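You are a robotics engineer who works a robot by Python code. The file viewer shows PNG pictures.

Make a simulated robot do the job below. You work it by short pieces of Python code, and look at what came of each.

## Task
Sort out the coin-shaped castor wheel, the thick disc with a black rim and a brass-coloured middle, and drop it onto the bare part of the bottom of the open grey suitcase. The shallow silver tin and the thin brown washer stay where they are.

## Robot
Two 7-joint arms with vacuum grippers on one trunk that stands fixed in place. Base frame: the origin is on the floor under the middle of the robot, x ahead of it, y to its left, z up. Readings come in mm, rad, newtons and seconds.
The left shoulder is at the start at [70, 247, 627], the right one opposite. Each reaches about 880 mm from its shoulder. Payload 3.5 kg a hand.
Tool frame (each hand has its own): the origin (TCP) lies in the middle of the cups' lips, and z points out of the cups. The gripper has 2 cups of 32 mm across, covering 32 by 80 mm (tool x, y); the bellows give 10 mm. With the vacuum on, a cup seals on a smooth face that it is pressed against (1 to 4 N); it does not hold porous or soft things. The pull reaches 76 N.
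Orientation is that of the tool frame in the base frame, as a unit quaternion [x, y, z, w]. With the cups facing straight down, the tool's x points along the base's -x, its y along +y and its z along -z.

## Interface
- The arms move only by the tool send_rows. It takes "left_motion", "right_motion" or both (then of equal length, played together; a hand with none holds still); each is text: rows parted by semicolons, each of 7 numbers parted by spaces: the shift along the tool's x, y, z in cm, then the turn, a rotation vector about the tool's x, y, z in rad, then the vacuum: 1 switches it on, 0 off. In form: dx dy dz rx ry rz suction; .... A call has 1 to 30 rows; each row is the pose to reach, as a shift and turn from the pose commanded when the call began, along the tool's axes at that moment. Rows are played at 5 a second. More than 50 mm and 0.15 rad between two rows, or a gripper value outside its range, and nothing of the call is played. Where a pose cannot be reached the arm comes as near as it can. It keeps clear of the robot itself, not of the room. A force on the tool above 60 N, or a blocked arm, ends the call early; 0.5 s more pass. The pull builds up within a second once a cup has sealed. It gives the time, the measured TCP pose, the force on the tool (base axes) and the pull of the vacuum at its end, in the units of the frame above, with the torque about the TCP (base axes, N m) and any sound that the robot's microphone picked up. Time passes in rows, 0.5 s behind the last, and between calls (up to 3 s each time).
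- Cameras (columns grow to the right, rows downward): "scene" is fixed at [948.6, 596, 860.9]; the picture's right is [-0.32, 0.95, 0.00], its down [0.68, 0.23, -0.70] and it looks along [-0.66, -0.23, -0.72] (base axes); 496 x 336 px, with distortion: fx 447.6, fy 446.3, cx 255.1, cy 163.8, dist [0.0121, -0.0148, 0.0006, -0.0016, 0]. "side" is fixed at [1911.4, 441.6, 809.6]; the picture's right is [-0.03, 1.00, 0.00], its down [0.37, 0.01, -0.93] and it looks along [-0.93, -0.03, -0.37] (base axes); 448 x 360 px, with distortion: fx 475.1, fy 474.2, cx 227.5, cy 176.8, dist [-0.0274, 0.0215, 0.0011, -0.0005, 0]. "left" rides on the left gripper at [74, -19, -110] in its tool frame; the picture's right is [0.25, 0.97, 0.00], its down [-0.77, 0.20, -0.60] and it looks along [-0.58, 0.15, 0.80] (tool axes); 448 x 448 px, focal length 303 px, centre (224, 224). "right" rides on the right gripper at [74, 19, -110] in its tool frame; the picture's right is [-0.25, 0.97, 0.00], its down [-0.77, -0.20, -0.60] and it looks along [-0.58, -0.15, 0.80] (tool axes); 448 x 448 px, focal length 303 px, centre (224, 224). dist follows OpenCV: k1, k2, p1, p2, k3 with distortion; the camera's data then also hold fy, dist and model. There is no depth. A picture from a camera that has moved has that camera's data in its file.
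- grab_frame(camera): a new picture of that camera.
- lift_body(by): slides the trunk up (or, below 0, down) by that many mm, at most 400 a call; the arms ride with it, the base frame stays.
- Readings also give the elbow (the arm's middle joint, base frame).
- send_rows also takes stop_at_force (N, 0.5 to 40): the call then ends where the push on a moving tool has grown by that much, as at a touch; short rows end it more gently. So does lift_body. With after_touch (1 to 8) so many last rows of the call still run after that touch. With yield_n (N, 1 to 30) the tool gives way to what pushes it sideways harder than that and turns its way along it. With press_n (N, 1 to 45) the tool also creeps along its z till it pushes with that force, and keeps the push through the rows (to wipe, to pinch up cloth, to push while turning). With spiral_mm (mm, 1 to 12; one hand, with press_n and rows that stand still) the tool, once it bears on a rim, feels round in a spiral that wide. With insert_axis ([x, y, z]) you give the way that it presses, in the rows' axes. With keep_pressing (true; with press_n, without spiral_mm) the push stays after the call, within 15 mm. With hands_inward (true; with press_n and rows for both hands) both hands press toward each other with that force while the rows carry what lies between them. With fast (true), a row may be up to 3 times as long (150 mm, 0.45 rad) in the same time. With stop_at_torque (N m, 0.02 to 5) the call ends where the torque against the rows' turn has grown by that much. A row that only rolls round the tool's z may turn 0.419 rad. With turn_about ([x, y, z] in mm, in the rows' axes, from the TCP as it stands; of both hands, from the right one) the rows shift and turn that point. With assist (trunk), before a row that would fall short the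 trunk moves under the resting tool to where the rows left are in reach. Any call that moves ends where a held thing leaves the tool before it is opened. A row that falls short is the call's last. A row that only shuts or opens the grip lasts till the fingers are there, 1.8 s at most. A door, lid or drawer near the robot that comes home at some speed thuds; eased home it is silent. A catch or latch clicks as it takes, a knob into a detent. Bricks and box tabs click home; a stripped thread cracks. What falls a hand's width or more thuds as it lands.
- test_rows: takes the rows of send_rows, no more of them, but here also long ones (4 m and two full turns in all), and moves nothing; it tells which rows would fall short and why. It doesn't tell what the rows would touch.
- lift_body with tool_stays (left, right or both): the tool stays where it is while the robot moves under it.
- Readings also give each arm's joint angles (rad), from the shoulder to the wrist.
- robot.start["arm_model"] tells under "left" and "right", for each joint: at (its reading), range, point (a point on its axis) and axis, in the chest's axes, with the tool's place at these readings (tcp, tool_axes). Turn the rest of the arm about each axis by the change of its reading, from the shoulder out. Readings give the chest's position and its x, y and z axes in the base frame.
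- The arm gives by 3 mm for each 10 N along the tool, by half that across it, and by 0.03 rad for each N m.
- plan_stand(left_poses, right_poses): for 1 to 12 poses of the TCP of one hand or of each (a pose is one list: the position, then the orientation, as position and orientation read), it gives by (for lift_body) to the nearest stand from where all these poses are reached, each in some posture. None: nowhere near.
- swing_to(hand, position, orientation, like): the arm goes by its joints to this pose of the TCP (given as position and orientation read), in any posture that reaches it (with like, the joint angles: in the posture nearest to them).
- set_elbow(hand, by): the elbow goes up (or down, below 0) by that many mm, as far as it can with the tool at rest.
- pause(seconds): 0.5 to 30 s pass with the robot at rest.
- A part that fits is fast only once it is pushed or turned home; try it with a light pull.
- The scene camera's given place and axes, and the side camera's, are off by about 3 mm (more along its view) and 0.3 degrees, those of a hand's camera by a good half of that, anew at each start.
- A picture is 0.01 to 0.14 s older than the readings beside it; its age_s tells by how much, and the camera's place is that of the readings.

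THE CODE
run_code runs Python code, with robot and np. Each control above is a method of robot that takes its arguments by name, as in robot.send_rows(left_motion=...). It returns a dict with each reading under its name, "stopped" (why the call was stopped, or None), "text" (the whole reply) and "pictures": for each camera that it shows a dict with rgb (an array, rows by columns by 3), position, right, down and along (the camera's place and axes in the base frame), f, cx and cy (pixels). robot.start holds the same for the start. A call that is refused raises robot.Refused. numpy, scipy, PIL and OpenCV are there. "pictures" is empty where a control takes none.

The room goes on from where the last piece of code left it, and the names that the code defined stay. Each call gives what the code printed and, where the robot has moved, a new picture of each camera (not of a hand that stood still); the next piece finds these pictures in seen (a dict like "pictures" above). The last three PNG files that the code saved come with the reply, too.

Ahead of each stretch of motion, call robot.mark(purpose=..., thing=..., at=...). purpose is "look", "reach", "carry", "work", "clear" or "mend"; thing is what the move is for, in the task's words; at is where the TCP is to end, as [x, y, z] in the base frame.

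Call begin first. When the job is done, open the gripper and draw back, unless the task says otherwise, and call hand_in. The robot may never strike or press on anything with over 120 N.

Request:
begin()

```text
The code runs in /workdir/runs/start0.
clock: 0.0
left_position: [357.0, 526.1, 446.3]
left_orientation: [0.0, 1.0, 0.0, 0.0]
left_contact_force: [0.3, 0.1, -0.8]
left_ft_torque: [-0.02, 0.0, -0.02]
left_pull: 0.0
left_joint angles: [2.702, 0.346, -0.723, 2.094, -0.059, -0.496, -0.759]
left_elbow: [229.7, 389.2, 914.7]
right_position: [459.0, 1.8, 355.2]
right_orientation: [0.0, 1.0, -0.001, -0.001]
right_contact_force: [0.4, 0.5, -0.2]
right_ft_torque: [-0.02, -0.02, -0.02]
right_pull: 0.0
right_joint angles: [2.065, -0.056, 0.897, 1.799, 0.794, -0.339, 0.248]
right_elbow: [391.8, -201.5, 778.5]
trunk travel left (down, up): [-123.0, 717.0]
chest position: [-0.1, -0.2, 627.3]
chest axes: [[1.0, -0.0002, -0.0001], [0.0002, 1.0, -0.0002], [0.0001, 0.0002, 1.0]]
at 0 s; pictures: scene, right, left, side
```

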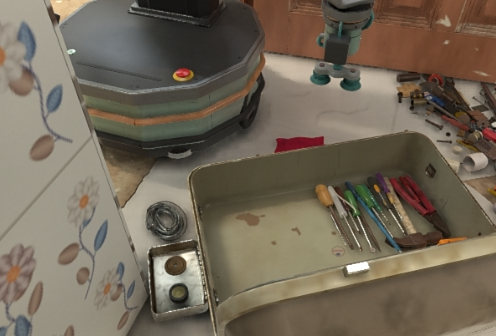

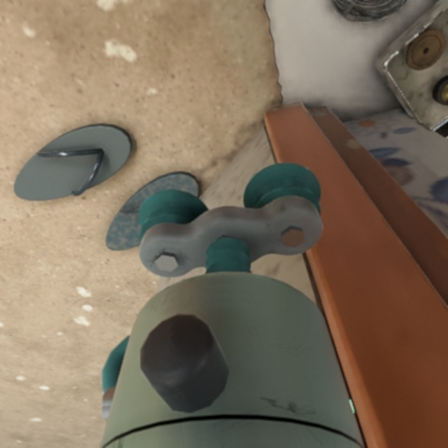

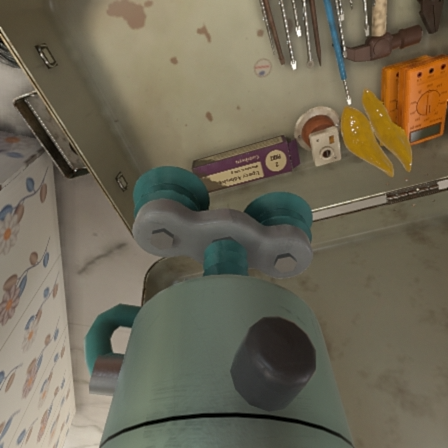

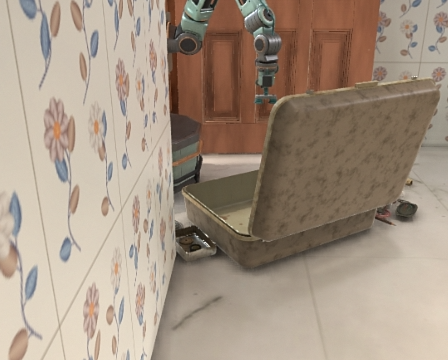

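```python
from PIL import Image
import cv2
S=robot.start
print(S.keys())
P=S['pictures']
for k,v in P.items():
    print(k,{a:(b if a!='rgb' else b.shape) for a,b in v.items()})
print(S['arm_model'])
def up(p,name,box=None,s=3):
    im=Image.fromarray(np.asarray(p['rgb']).astype(np.uint8))
    if box: im=im.crop(box)
    im=im.resize((int(im.width*s),int(im.height*s)),Image.BICUBIC); im.save(name)
up(P['scene'],'a.png',None,3)
up(P['scene'],'b.png',(120,190,240,330),8)
up(P['right'],'c.png',(320,0,448,160),7)
```

```text
dict_keys(['stopped', 'text', 'clock', 'left_position', 'left_orientation', 'left_contact_force', 'left_ft_torque', 'left_pull', 'left_joint angles', 'left_elbow', 'right_position', 'right_orientation', 'right_contact_force', 'right_ft_torque', 'right_pull', 'right_joint angles', 'right_elbow', 'trunk travel left (down, up)', 'chest position', 'chest axes', 'pictures', 'arm_model'])
scene {'position': array([948.6, 596. , 860.9]), 'right': array([-0.3243,  0.9459,  0.    ]), 'down': array([ 0.6774,  0.2322, -0.698 ]), 'along': array([-0.6603, -0.2264, -0.7161]), 'f': 447.6, 'cx': 255.1, 'cy': 163.8, 'fy': 446.3, 'dist': array([ 0.0121, -0.0148,  0.0006, -0.0016,  0.    ]), 'model': 'radial', 'age_s': 0.047, 'rgb': (336, 496, 3)}
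right {'position': array([385. ,  22.6, 465.5]), 'right': array([ 0.2538,  0.9673, -0.0014]), 'down': array([ 0.7719, -0.2017,  0.6028]), 'along': array([ 0.5828, -0.154 , -0.7979]), 'f': 302.7, 'cx': 224.0, 'cy': 224.0, 'age_s': 0.045, 'rgb': (448, 448, 3)}
left {'position': array([283.2, 508.6, 556.3]), 'right': array([-2.531e-01,  9.674e-01, -9.000e-04]), 'down': array([0.7707, 0.2022, 0.6043]), 'along': array([ 0.5848,  0.1522, -0.7968]), 'f': 302.7, 'cx': 224.0, 'cy': 224.0, 'age_s': 0.025, 'rgb': (448, 448, 3)}
side {'position': array([1911.4,  441.6,  809.6]), 'right': array([-0.028 ,  0.9996,  0.    ]), 'down': array([ 0.3727,  0.0105, -0.9279]), 'along': array([-0.9275, -0.026 , -0.3729]), 'f': 475.1, 'cx': 227.5, 'cy': 176.8, 'fy': 474.2, 'dist': array([-0.0274,  0.0215,  0.0011, -0.0005,  0.    ]), 'model': 'radial', 'age_s': 0.04, 'rgb': (360, 448, 3)}
{'left': {'at': [2.70177, 0.34592, -0.72274, 2.09474, -0.05864, -0.49585, -0.75869], 'range': [[-1.15192, 2.96706], [-0.40143, 2.56563], [-2.56563, 2.56563], [0.03491, 2.51327], [-1.46608, 1.46608], [-2.00713, 2.00713], [-3.00197, 3.00197]], 'point': [[69.9, 174.1, 0.1], [69.9, 246.6, 0.1], [112.8, 282.9, 91.4], [231.1, 387.0, 288.0], [328.9, 500.4, 78.0], [355.8, 525.8, 9.7], [355.8, 525.8, -45.3]], 'axis': [[0.0, -1.0, -0.0002], [-0.9049, -0.0001, 0.4257], [-0.4005, -0.3389, -0.8513], [-0.7068, 0.7055, 0.0516], [0.6385, 0.6048, 0.4759], [0.6877, -0.726, 0.0], [-0.0001, -0.0001, 1.0]], 'slides': [False, False, False, False, False, False, False], 'tcp': [355.8, 525.8, -180.3], 'tool_axes': [[-1.0, 0.0003, -0.0001], [0.0003, 1.0, 0.0001], [0.0001, 0.0001, -1.0]]}, 'right': {'at': [2.06455, -0.05585, 0.89727, 1.79926, 0.79325, -0.33877, 0.24784], 'range': [[-1.15192, 2.96706], [-0.40143, 2.56563], [-2.56563, 2.56563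], [0.03491, 2.51327], [-1.46608, 1.46608], [-2.00713, 2.00713], [-3.00197, 3.00197]], 'point': [[69.9, -174.3, 0.1], [69.9, -246.8, 0.0], [164.1, -240.8, 50.8], [392.0, -202.6, 151.4], [433.6, -4.0, -7.8], [458.6, 2.3, -81.1], [458.6, 2.2, -136.1]], 'axis': [[0.0, -1.0, -0.0002], [0.474, 0.0002, -0.8805], [0.8791, 0.0558, 0.4733], [-0.4012, 0.6226, 0.6719], [-0.9145, -0.2311, -0.332], [0.2448, -0.9696, 0.0005], [-0.0002, -0.0006, -1.0]], 'slides': [False, False, False, False, False, False, False], 'tcp': [458.6, 2.1, -271.1], 'tool_axes': [[-1.0, 0.0005, 0.0002], [0.0005, 1.0, -0.0006], [-0.0002, -0.0006, -1.0]]}}
at 0 s; pictures: a.png, b.png, c.png
```

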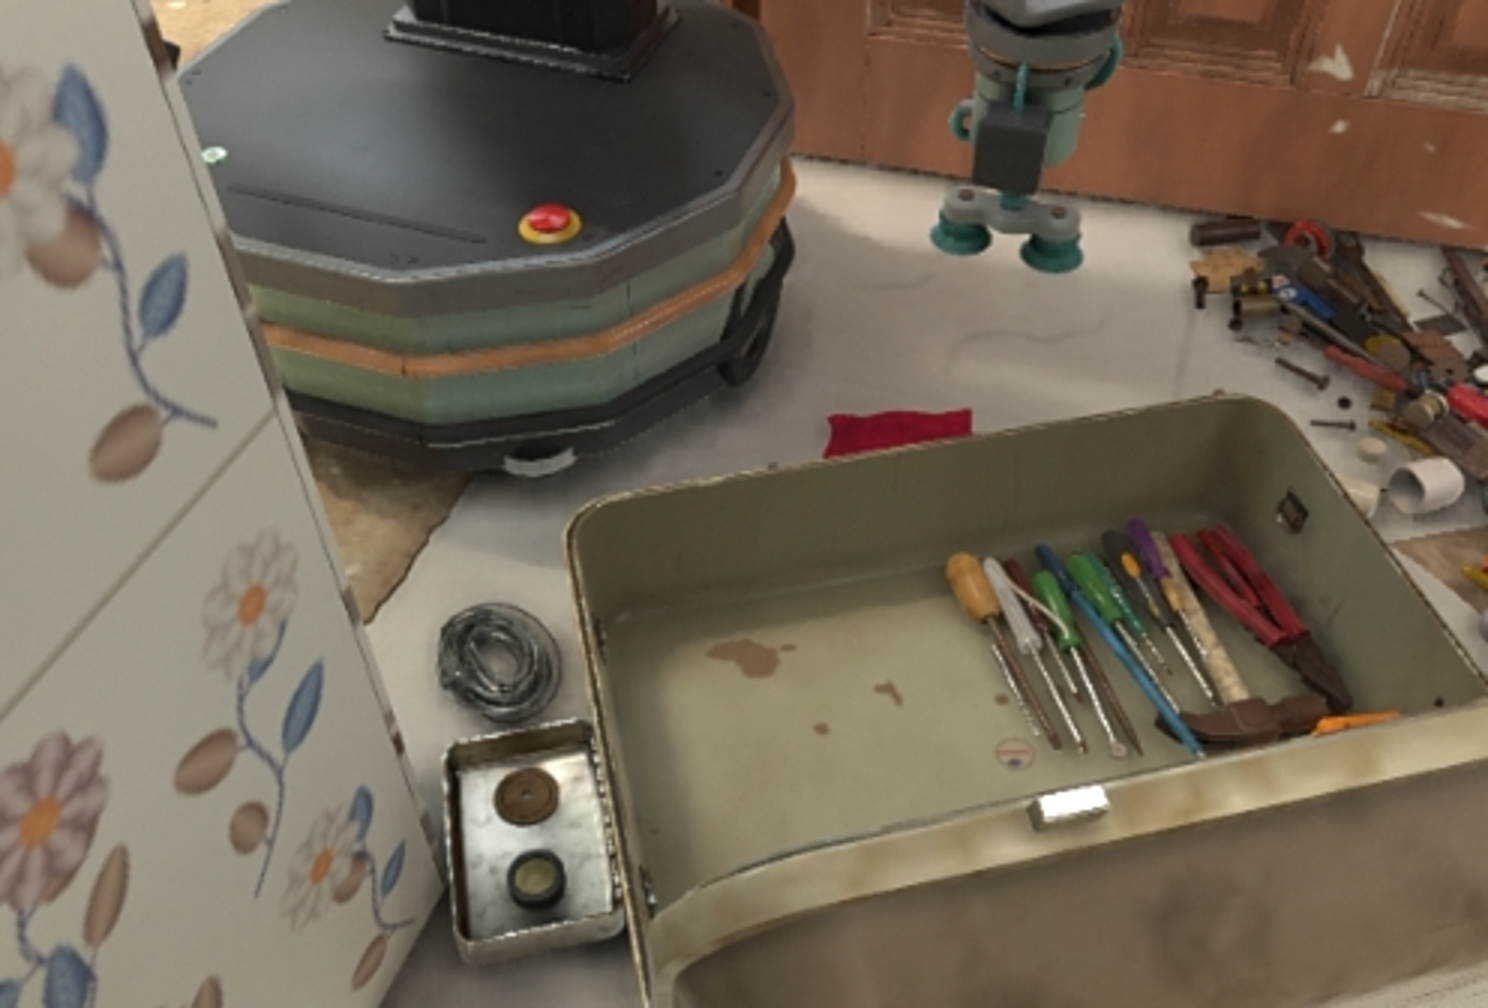

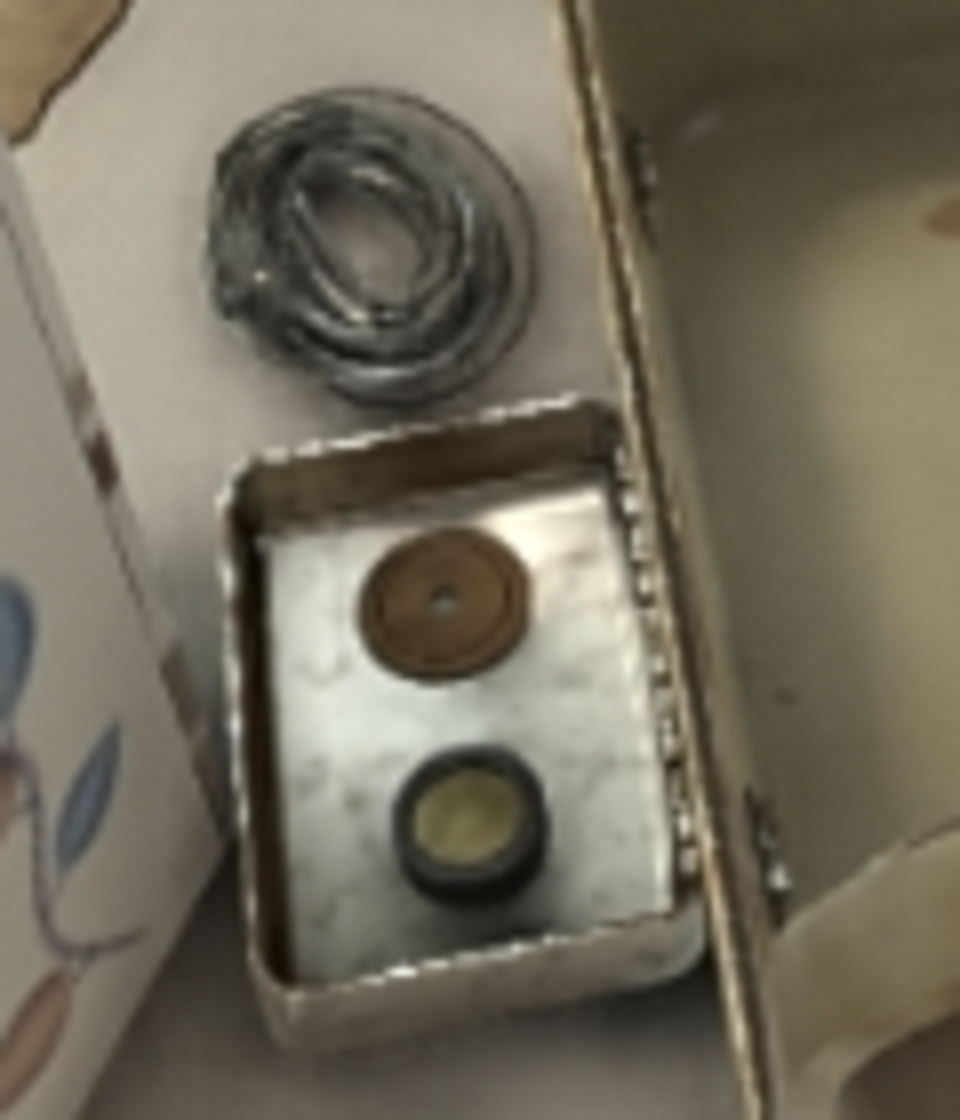

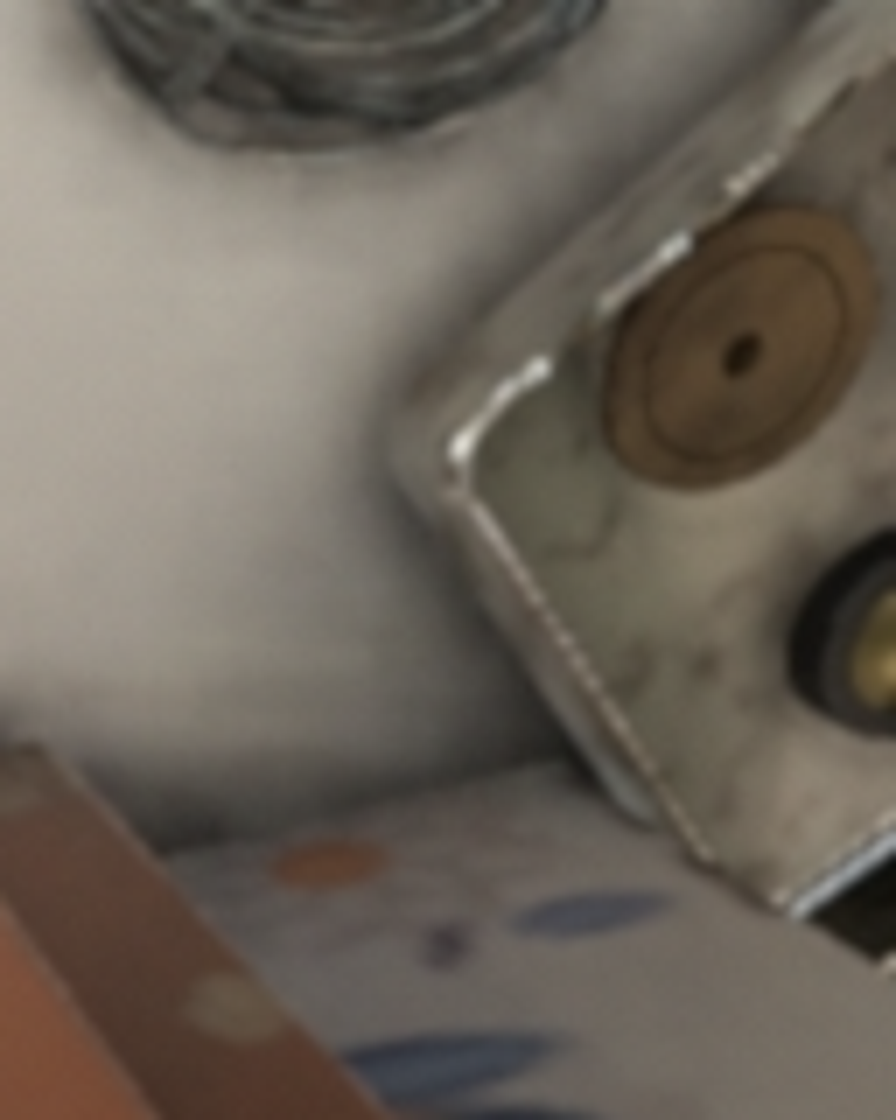

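```python
up(P['side'],'a.png',None,3)
up(P['left'],'b.png',None,3)
up(P['right'],'c.png',None,3)
```

```text
at 0 s; pictures: a.png, b.png, c.png
```

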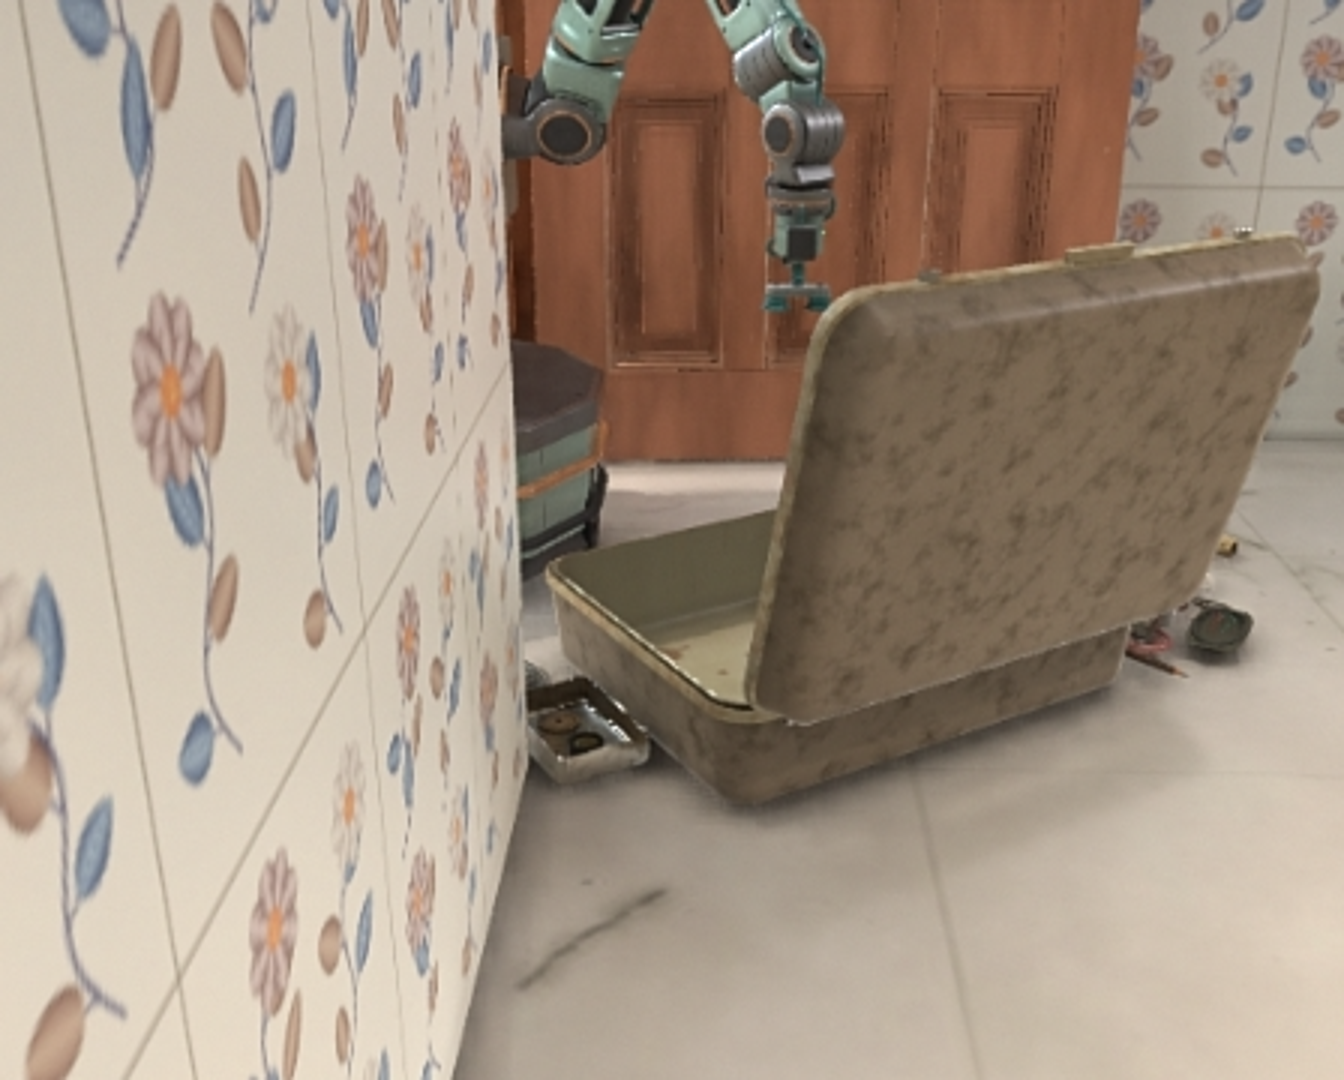

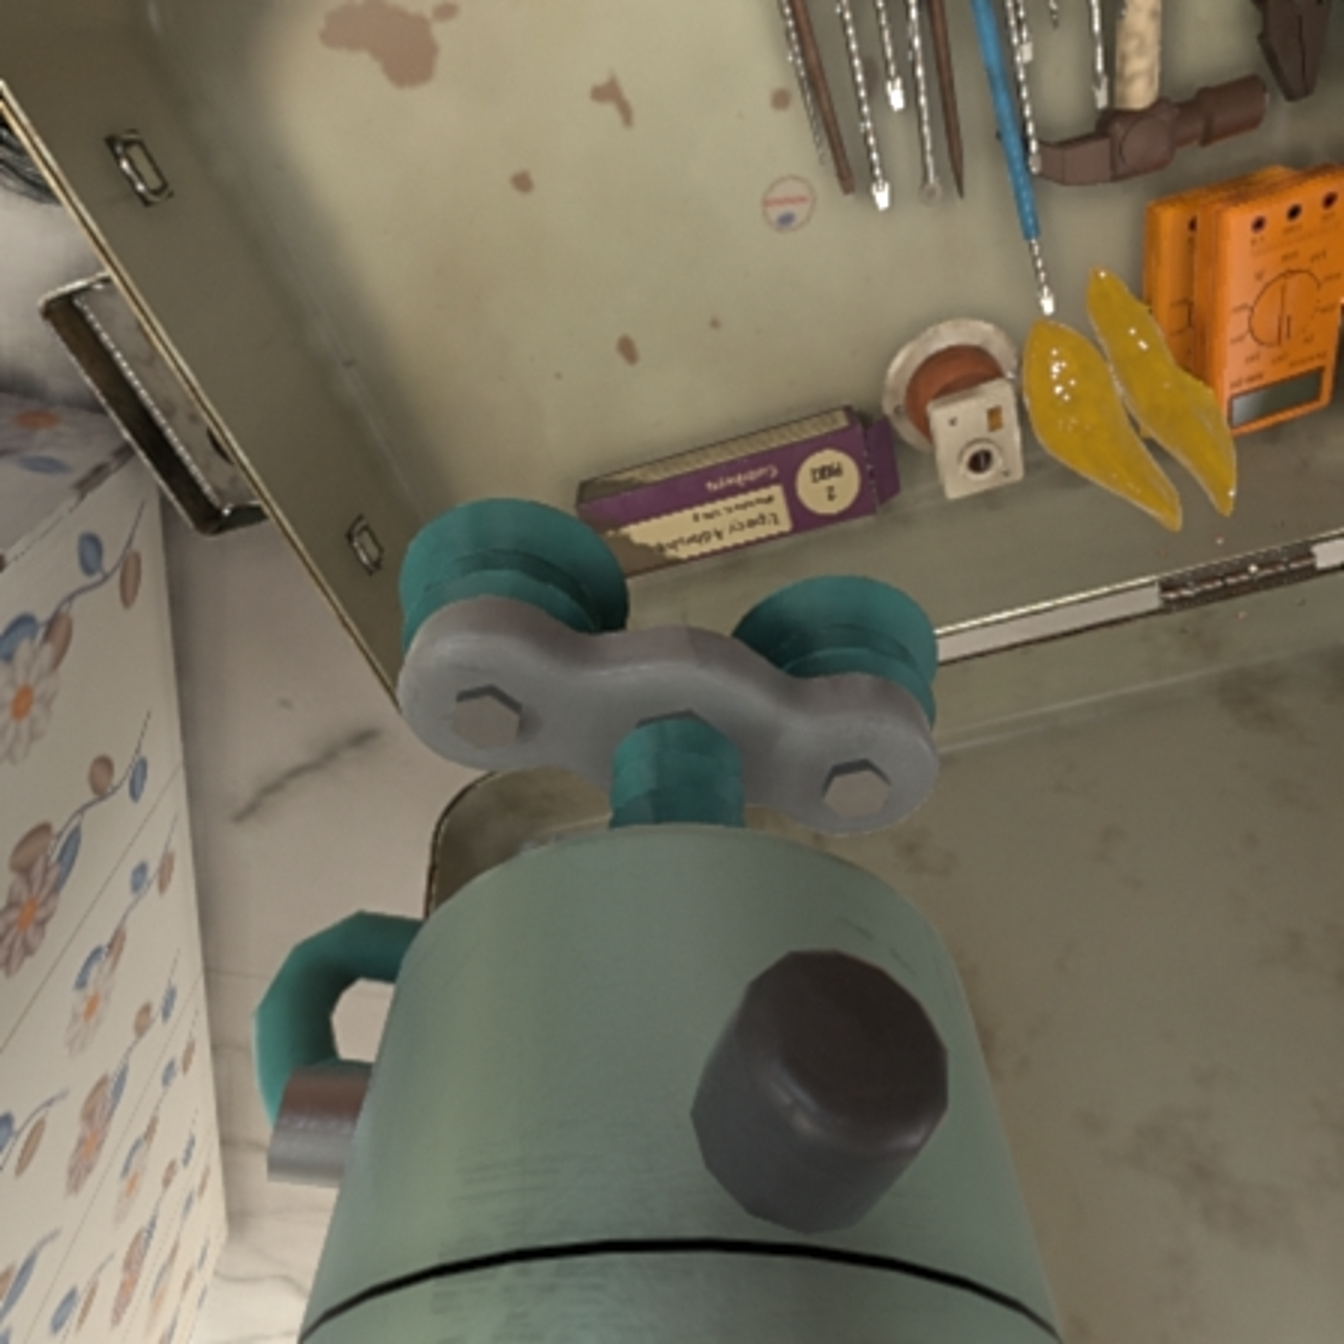

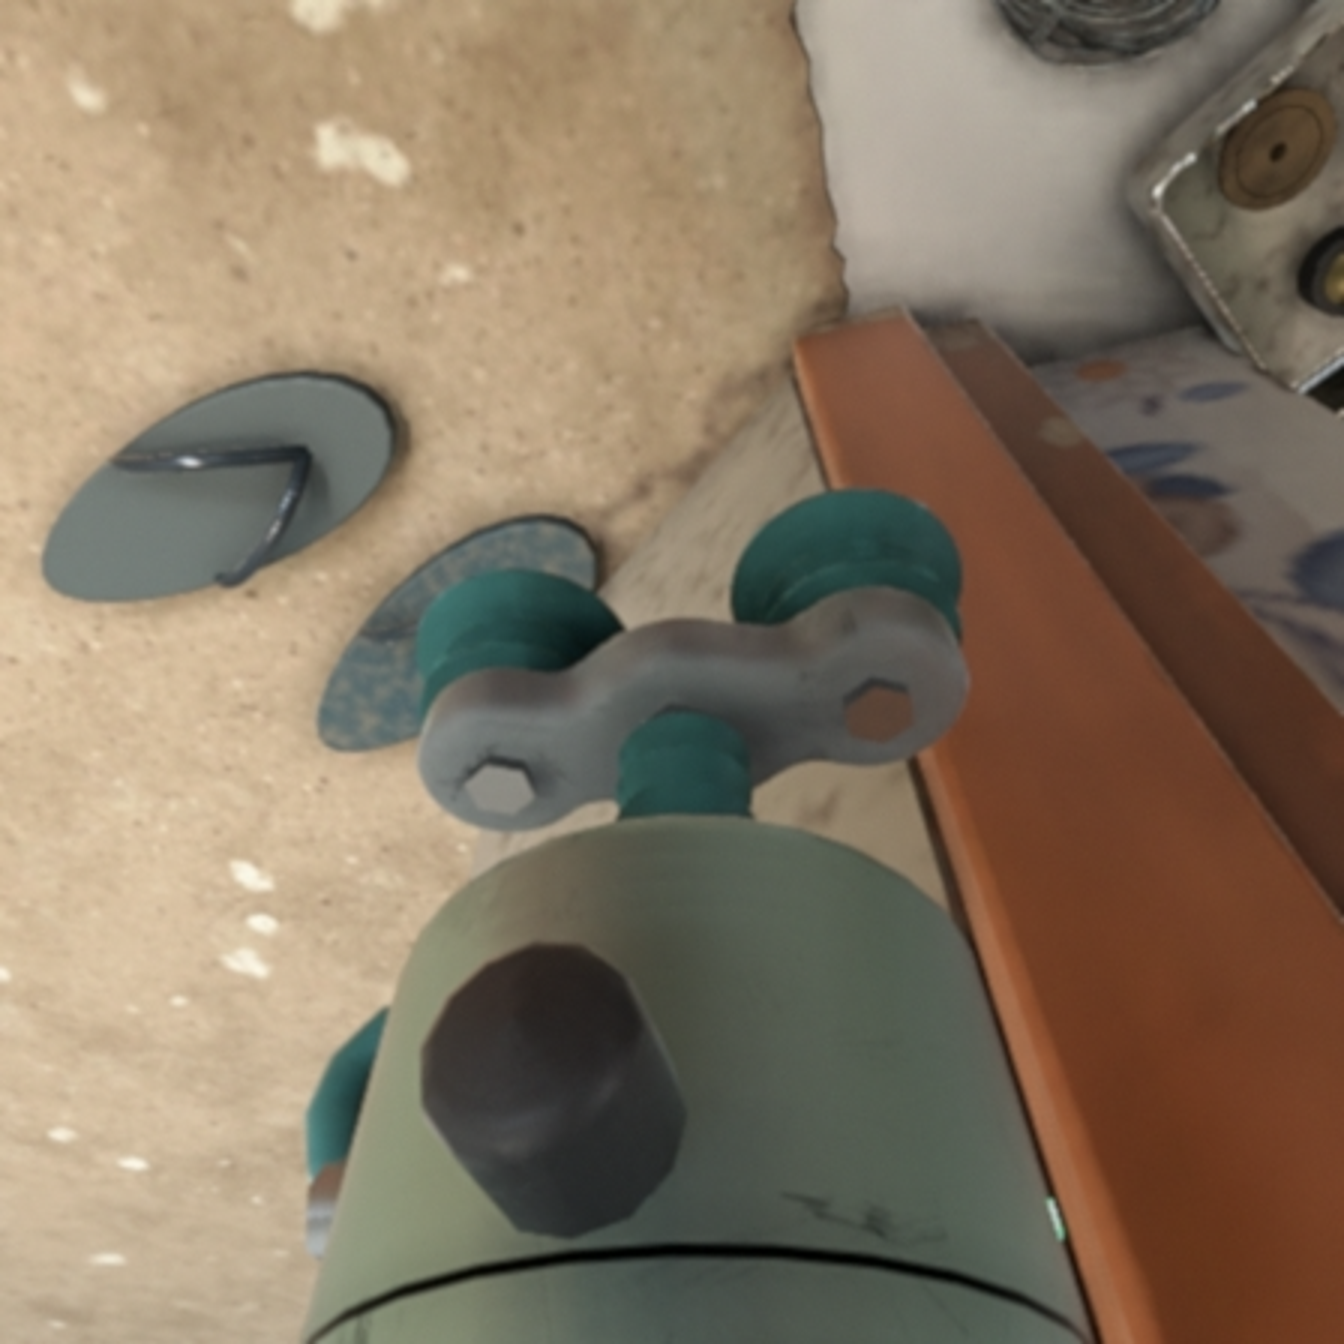

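```python
def Kd(p):
    K=np.array([[p['f'],0,p['cx']],[0,p.get('fy',p['f']),p['cy']],[0,0,1.]])
    return K,np.array(p.get('dist',np.zeros(5)),float)
def ray(p,u,v):
    K,d=Kd(p)
    x,y=cv2.undistortPoints(np.array([[[u,v]]],float),K,d)[0,0]
    r=x*np.array(p['right'])+y*np.array(p['down'])+np.array(p['along'])
    return np.array(p['position'],float),r/np.linalg.norm(r)
def onz(p,u,v,z=0):
    o,r=ray(p,u,v); return o+r*(z-o[2])/r[2]
def proj(p,X):
    X=np.atleast_2d(X).astype(float)-np.array(p['position'])
    C=np.stack([X@np.array(p['right']),X@np.array(p['down']),X@np.array(p['along'])],1)
    K,d=Kd(p)
    return cv2.projectPoints(C,np.zeros(3),np.zeros(3),K,d)[0][:,0]
def tri(*obs):
    A=np.zeros((3,3));b=np.zeros(3);R=[]
    for p,u,v in obs:
        o,r=ray(p,u,v);M=np.eye(3)-np.outer(r,r);A+=M;b+=M@o;R.append((o,M))
    X=np.linalg.solve(A,b)
    return X.round(1),[round(float(np.linalg.norm(M@(X-o))),1) for o,M in R]
np.set_printoptions(suppress=True,precision=3,linewidth=150)
sc,sd,L,R_=P['scene'],P['side'],P['left'],P['right']
def z3(u,v,s=3,o=(0,0)): return (o[0]+(u+.5)/s-.5,o[1]+(v+.5)/s-.5)
print('washer',tri((sc,*z3(444,602,8,(120,190))),(R_,*z3(741,354,7,(320,0)))), tri((sc,*z3(444,602,8,(120,190))),(sd,*z3(561,720))))
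print('wheel',tri((sc,*z3(468,815,8,(120,190))),(sd,*z3(585,740))))
for z in (10,15,20): print(z,onz(sc,*z3(468,815,8,(120,190)),z), onz(R_,*z3(910,650,7,(320,0)),z))
print('wall corner',onz(sc,*z3(443,892)),onz(sd,*z3(527,772)),onz(R_,*z3(1203,326)),onz(L,*z3(160,462)))
print('wall line',onz(sc,*z3(385,1003)),onz(sd,*z3(445,1075)),onz(L,*z3(228,1235)))
print('frame',[onz(R_,*z3(*a)).round() for a in [(795,345),(903,308),(925,323),(978,320),(1030,368),(1203,326)]])
print('stain',tri((sc,*z3(822,729)),(L,*z3(522,181))),tri((sc,*z3(1015,754)),(L,*z3(788,203))),tri((sc,*z3(1001,699)),(L,*z3(780,99))))
print('case corner',tri((sc,*z3(570,530)),(sd,*z3(548,570))))
print('lid latch',tri((sc,*z3(1070,805)),(sd,*z3(930,275))))
print('tin corners',tri((sc,*z3(610,400,8,(120,190))),(sd,*z3(583,677))),tri((sc,*z3(275,995,8,(120,190))),(sd,*z3(560,765))), tri((sc,*z3(230,480,8,(120,190))),(R_,*z3(458,450,7,(320,0)))),tri((sc,*z3(275,995,8,(120,190))),(L,*z3(205,533))),tri((sc,*z3(230,480,8,(120,190))),(L,*z3(42,303))))
```

```text
washer (array([509.1, 262.9,   9. ]), [1.6, 1.6]) (array([515.4, 265.6,  18.9]), [0.2, 0.2])
wheel (array([572.9, 299.8,  26.4]), [2.1, 2.1])
10 [566.162 296.231  10.   ] [572.367 303.597  10.   ]
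15 [568.41  297.993  15.   ] [570.31  300.512  15.   ]
20 [570.657 299.754  20.   ] [568.254 297.428  20.   ]
wall corner [593.642 237.94    0.   ] [595.332 236.824   0.   ] [582.214 243.18    0.   ] [609.072 246.527   0.   ]
wall line [675.542 240.221   0.   ] [1044.432  230.775    0.   ] [1844.988  249.5      0.   ]
frame [array([540.,  45.,  -0.]), array([536., 100.,   0.]), array([546., 109.,   0.]), array([551., 135.,   0.]), array([582., 159.,   0.]), array([582., 243.,   0.])]
stain (array([385.5, 449.2,   7.9]), [1.7, 1.7]) (array([359.5, 591.4,   7.6]), [1.3, 1.3]) (array([314.9, 571.4,   9.2]), [1.5, 1.5])
case corner (array([359.5, 238.9, 132.9]), [2.5, 2.5])
lid latch (array([760.1, 609.3, 573.2]), [0.3, 0.3])
tin corners (array([453.3, 286.7,  39.9]), [2.1, 2.1]) (array([634.1, 279. ,  32.1]), [1.6, 1.6]) (array([506. , 201.5,  34.1]), [2.1, 2.1]) (array([635.1, 283.5,  32.3]), [2.5, 2.5]) (array([507.9, 202.6,  32.7]), [2.9, 2.9])
at 0 s; pictures: none, as the robot has not moved
```

```python
from PIL import ImageDraw
def ortho(p,z,x0,x1,y0,y1,s=2,grid=50):
    # image: up = +x, left = +y
    xs=np.arange(x1,x0,-1/s); ys=np.arange(y1,y0,-1/s)
    Y,X=np.meshgrid(ys,xs)
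    W=np.stack([X.ravel(),Y.ravel(),np.full(X.size,z)],1)-np.array(p['position'])
    C=np.stack([W@np.array(p['right']),W@np.array(p['down']),W@np.array(p['along'])],1)
    K,d=Kd(p); x=C[:,0]/C[:,2];y=C[:,1]/C[:,2];r2=x*x+y*y
    k=1+d[0]*r2+d[1]*r2*r2
    xd=x*k+2*d[2]*x*y+d[3]*(r2+2*x*x); yd=y*k+d[2]*(r2+2*y*y)+2*d[3]*x*y
    u=(K[0,0]*xd+K[0,2]).reshape(X.shape).astype(np.float32);v=(K[1,1]*yd+K[1,2]).reshape(X.shape).astype(np.float32)
    im=Image.fromarray(cv2.remap(np.asarray(p['rgb']).astype(np.uint8),u,v,cv2.INTER_CUBIC))
    D=ImageDraw.Draw(im,'RGBA')
    for gx in range(int(np.ceil(x0/grid)*grid),x1,grid):
        D.line([(0,(x1-gx)*s),(im.width,(x1-gx)*s)],fill=(0,255,255,70));D.text((2,(x1-gx)*s),f'x{gx}',fill=(255,0,0,255))
    for gy in range(int(np.ceil(y0/grid)*grid),y1,grid):
        D.line([((y1-gy)*s,0),((y1-gy)*s,im.height)],fill=(0,255,255,70));D.text(((y1-gy)*s,2),f'y{gy}',fill=(255,0,0,255))
    return im
def hcat(ims):
    o=Image.new('RGB',(sum(i.width for i in ims),max(i.height for i in ims)));x=0
    for i in ims:o.paste(i,(x,0));x+=i.width
    return o
hcat([ortho(sc,20,400,700,150,450,2.5),ortho(R_,20,400,700,150,450,2.5)]).save('a.png')
hcat([ortho(p,135,200,900,150,750,1) for p in (sc,L,sd)]).save('b.png')
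hcat([ortho(p,8,200,800,150,750,1.4) for p in (sc,L)]).save('c.png')
```

```text
at 0 s; pictures: a.png, b.png, c.png
```

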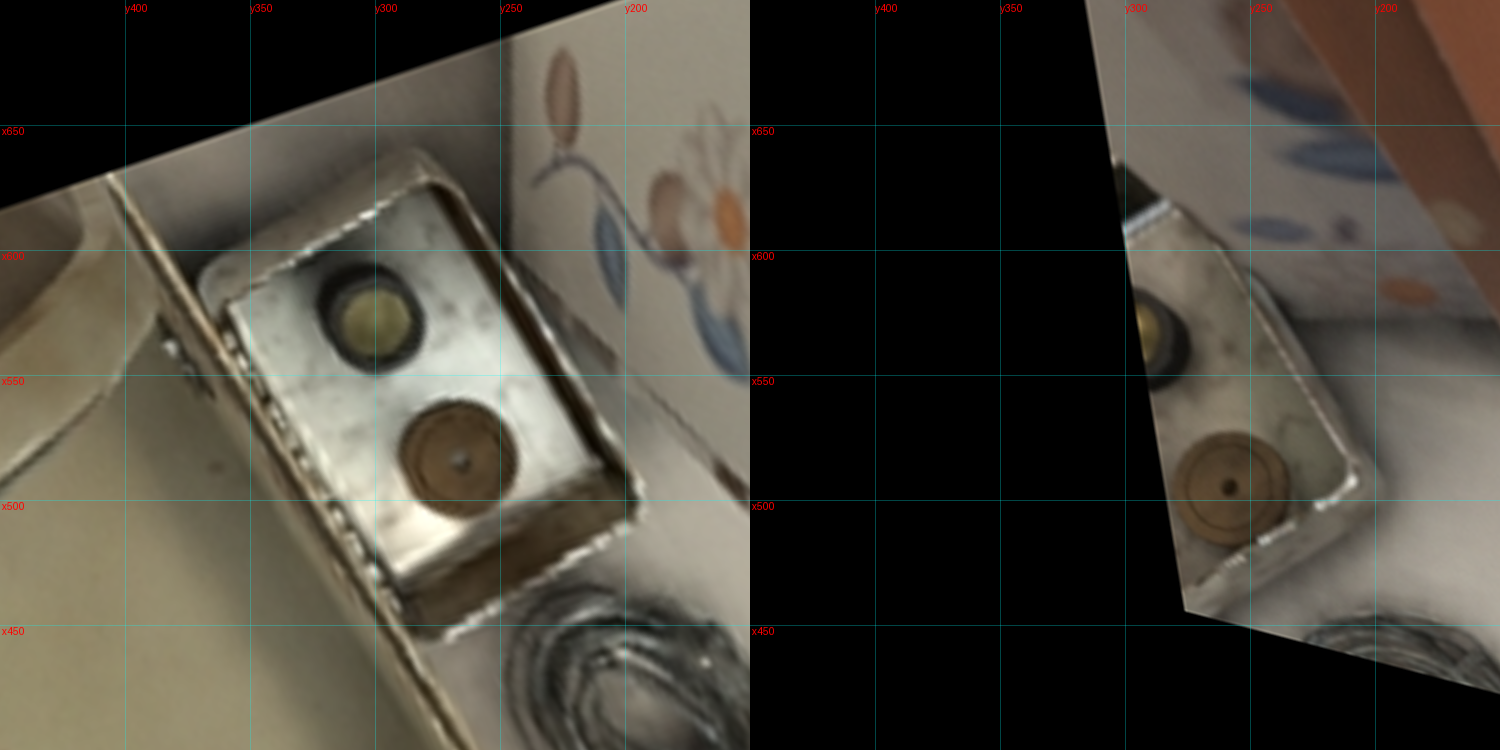

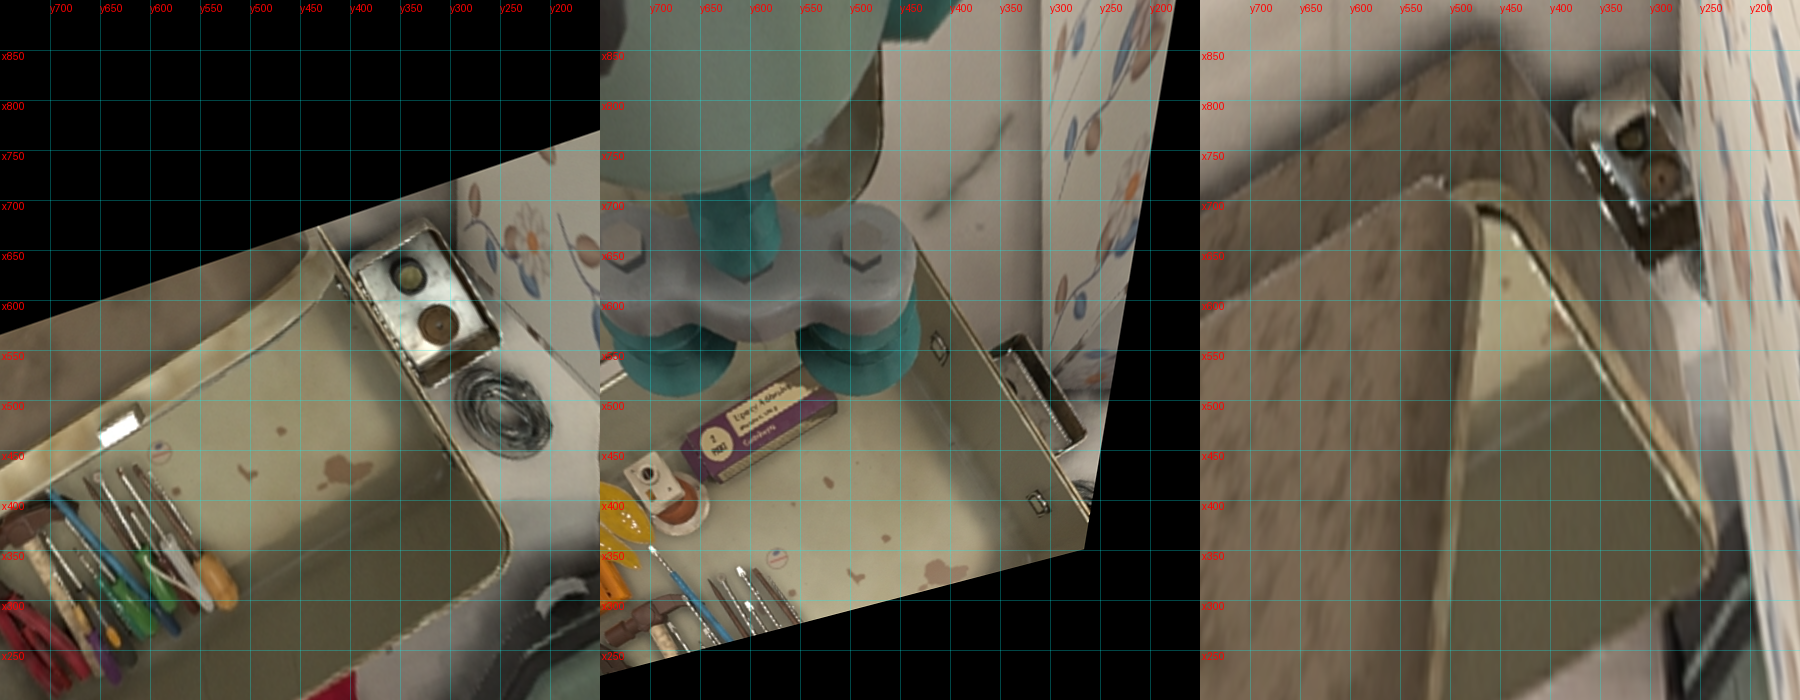

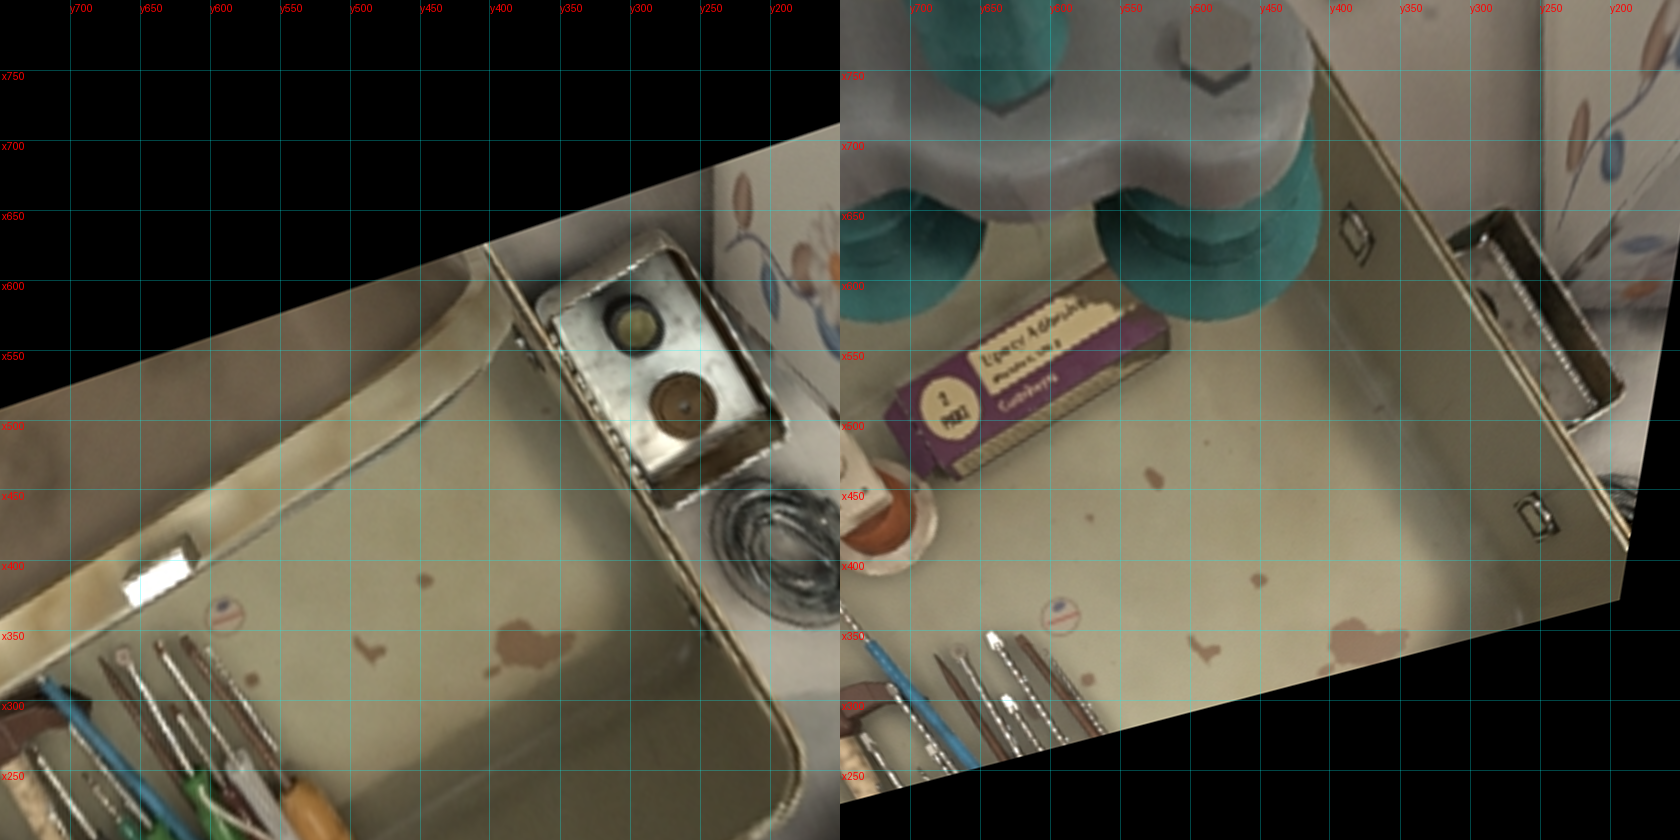

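```python
def avg(cam,n=6):
    fr=[robot.grab_frame(camera=cam) for _ in range(n)]
    p=dict(fr[-1]['pictures'][cam]); p['rgb']=np.mean([np.asarray(f['pictures'][cam]['rgb'],float) for f in fr],0); return p
def plane(p,O,A,B,a0,a1,b0,b1,s=4,grid=10):
    aa=np.arange(a0,a1,1/s); bb=np.arange(b1,b0,-1/s)
    AA,BB=np.meshgrid(aa,bb)
    W=np.array(O)+AA.reshape(-1,1)*np.array(A)+BB.reshape(-1,1)*np.array(B)-np.array(p['position'])
    C=np.stack([W@np.array(p['right']),W@np.array(p['down']),W@np.array(p['along'])],1)
    K,d=Kd(p); x=C[:,0]/C[:,2];y=C[:,1]/C[:,2];r2=x*x+y*y
    k=1+d[0]*r2+d[1]*r2*r2
    xd=x*k+2*d[2]*x*y+d[3]*(r2+2*x*x); yd=y*k+d[2]*(r2+2*y*y)+2*d[3]*x*y
    u=(K[0,0]*xd+K[0,2]).reshape(AA.shape).astype(np.float32);v=(K[1,1]*yd+K[1,2]).reshape(AA.shape).astype(np.float32)
    im=Image.fromarray(cv2.remap(np.asarray(p['rgb']).astype(np.uint8),u,v,cv2.INTER_CUBIC))
    D=ImageDraw.Draw(im,'RGBA')
    for g in range(int(np.ceil(a0/grid)*grid),int(a1),grid):
        D.line([((g-a0)*s,0),((g-a0)*s,im.height)],fill=(255,255,0,110 if g==0 else 45));D.text(((g-a0)*s,2),f'{g}',fill=(255,255,255,255))
    for g in range(int(np.ceil(b0/grid)*grid),int(b1),grid):
        D.line([(0,(b1-g)*s),(im.width,(b1-g)*s)],fill=(255,255,0,110 if g==0 else 45));D.text((2,(b1-g)*s),f'{g}',fill=(255,255,255,255))
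    return im
T0=np.array(S['left_position'])
hcat([plane(sd,T0,[0,1,0],[0,0,1],-110,90,-20,320,3.2,20),plane(sc,T0,[-.117,.993,0],[0,0,1],-110,90,-20,320,3.2,20)]).save('a.png')
print(proj(sc,L['position']),proj(sd,L['position']))
up(sc,'b.png',(295,0,395,100),10)
up(sd,'c.png',(160,0,300,110),9)
```

```text
[[343.     -6.553]] [[260.78   67.277]]
at 0 s; pictures: a.png, b.png, c.png
```

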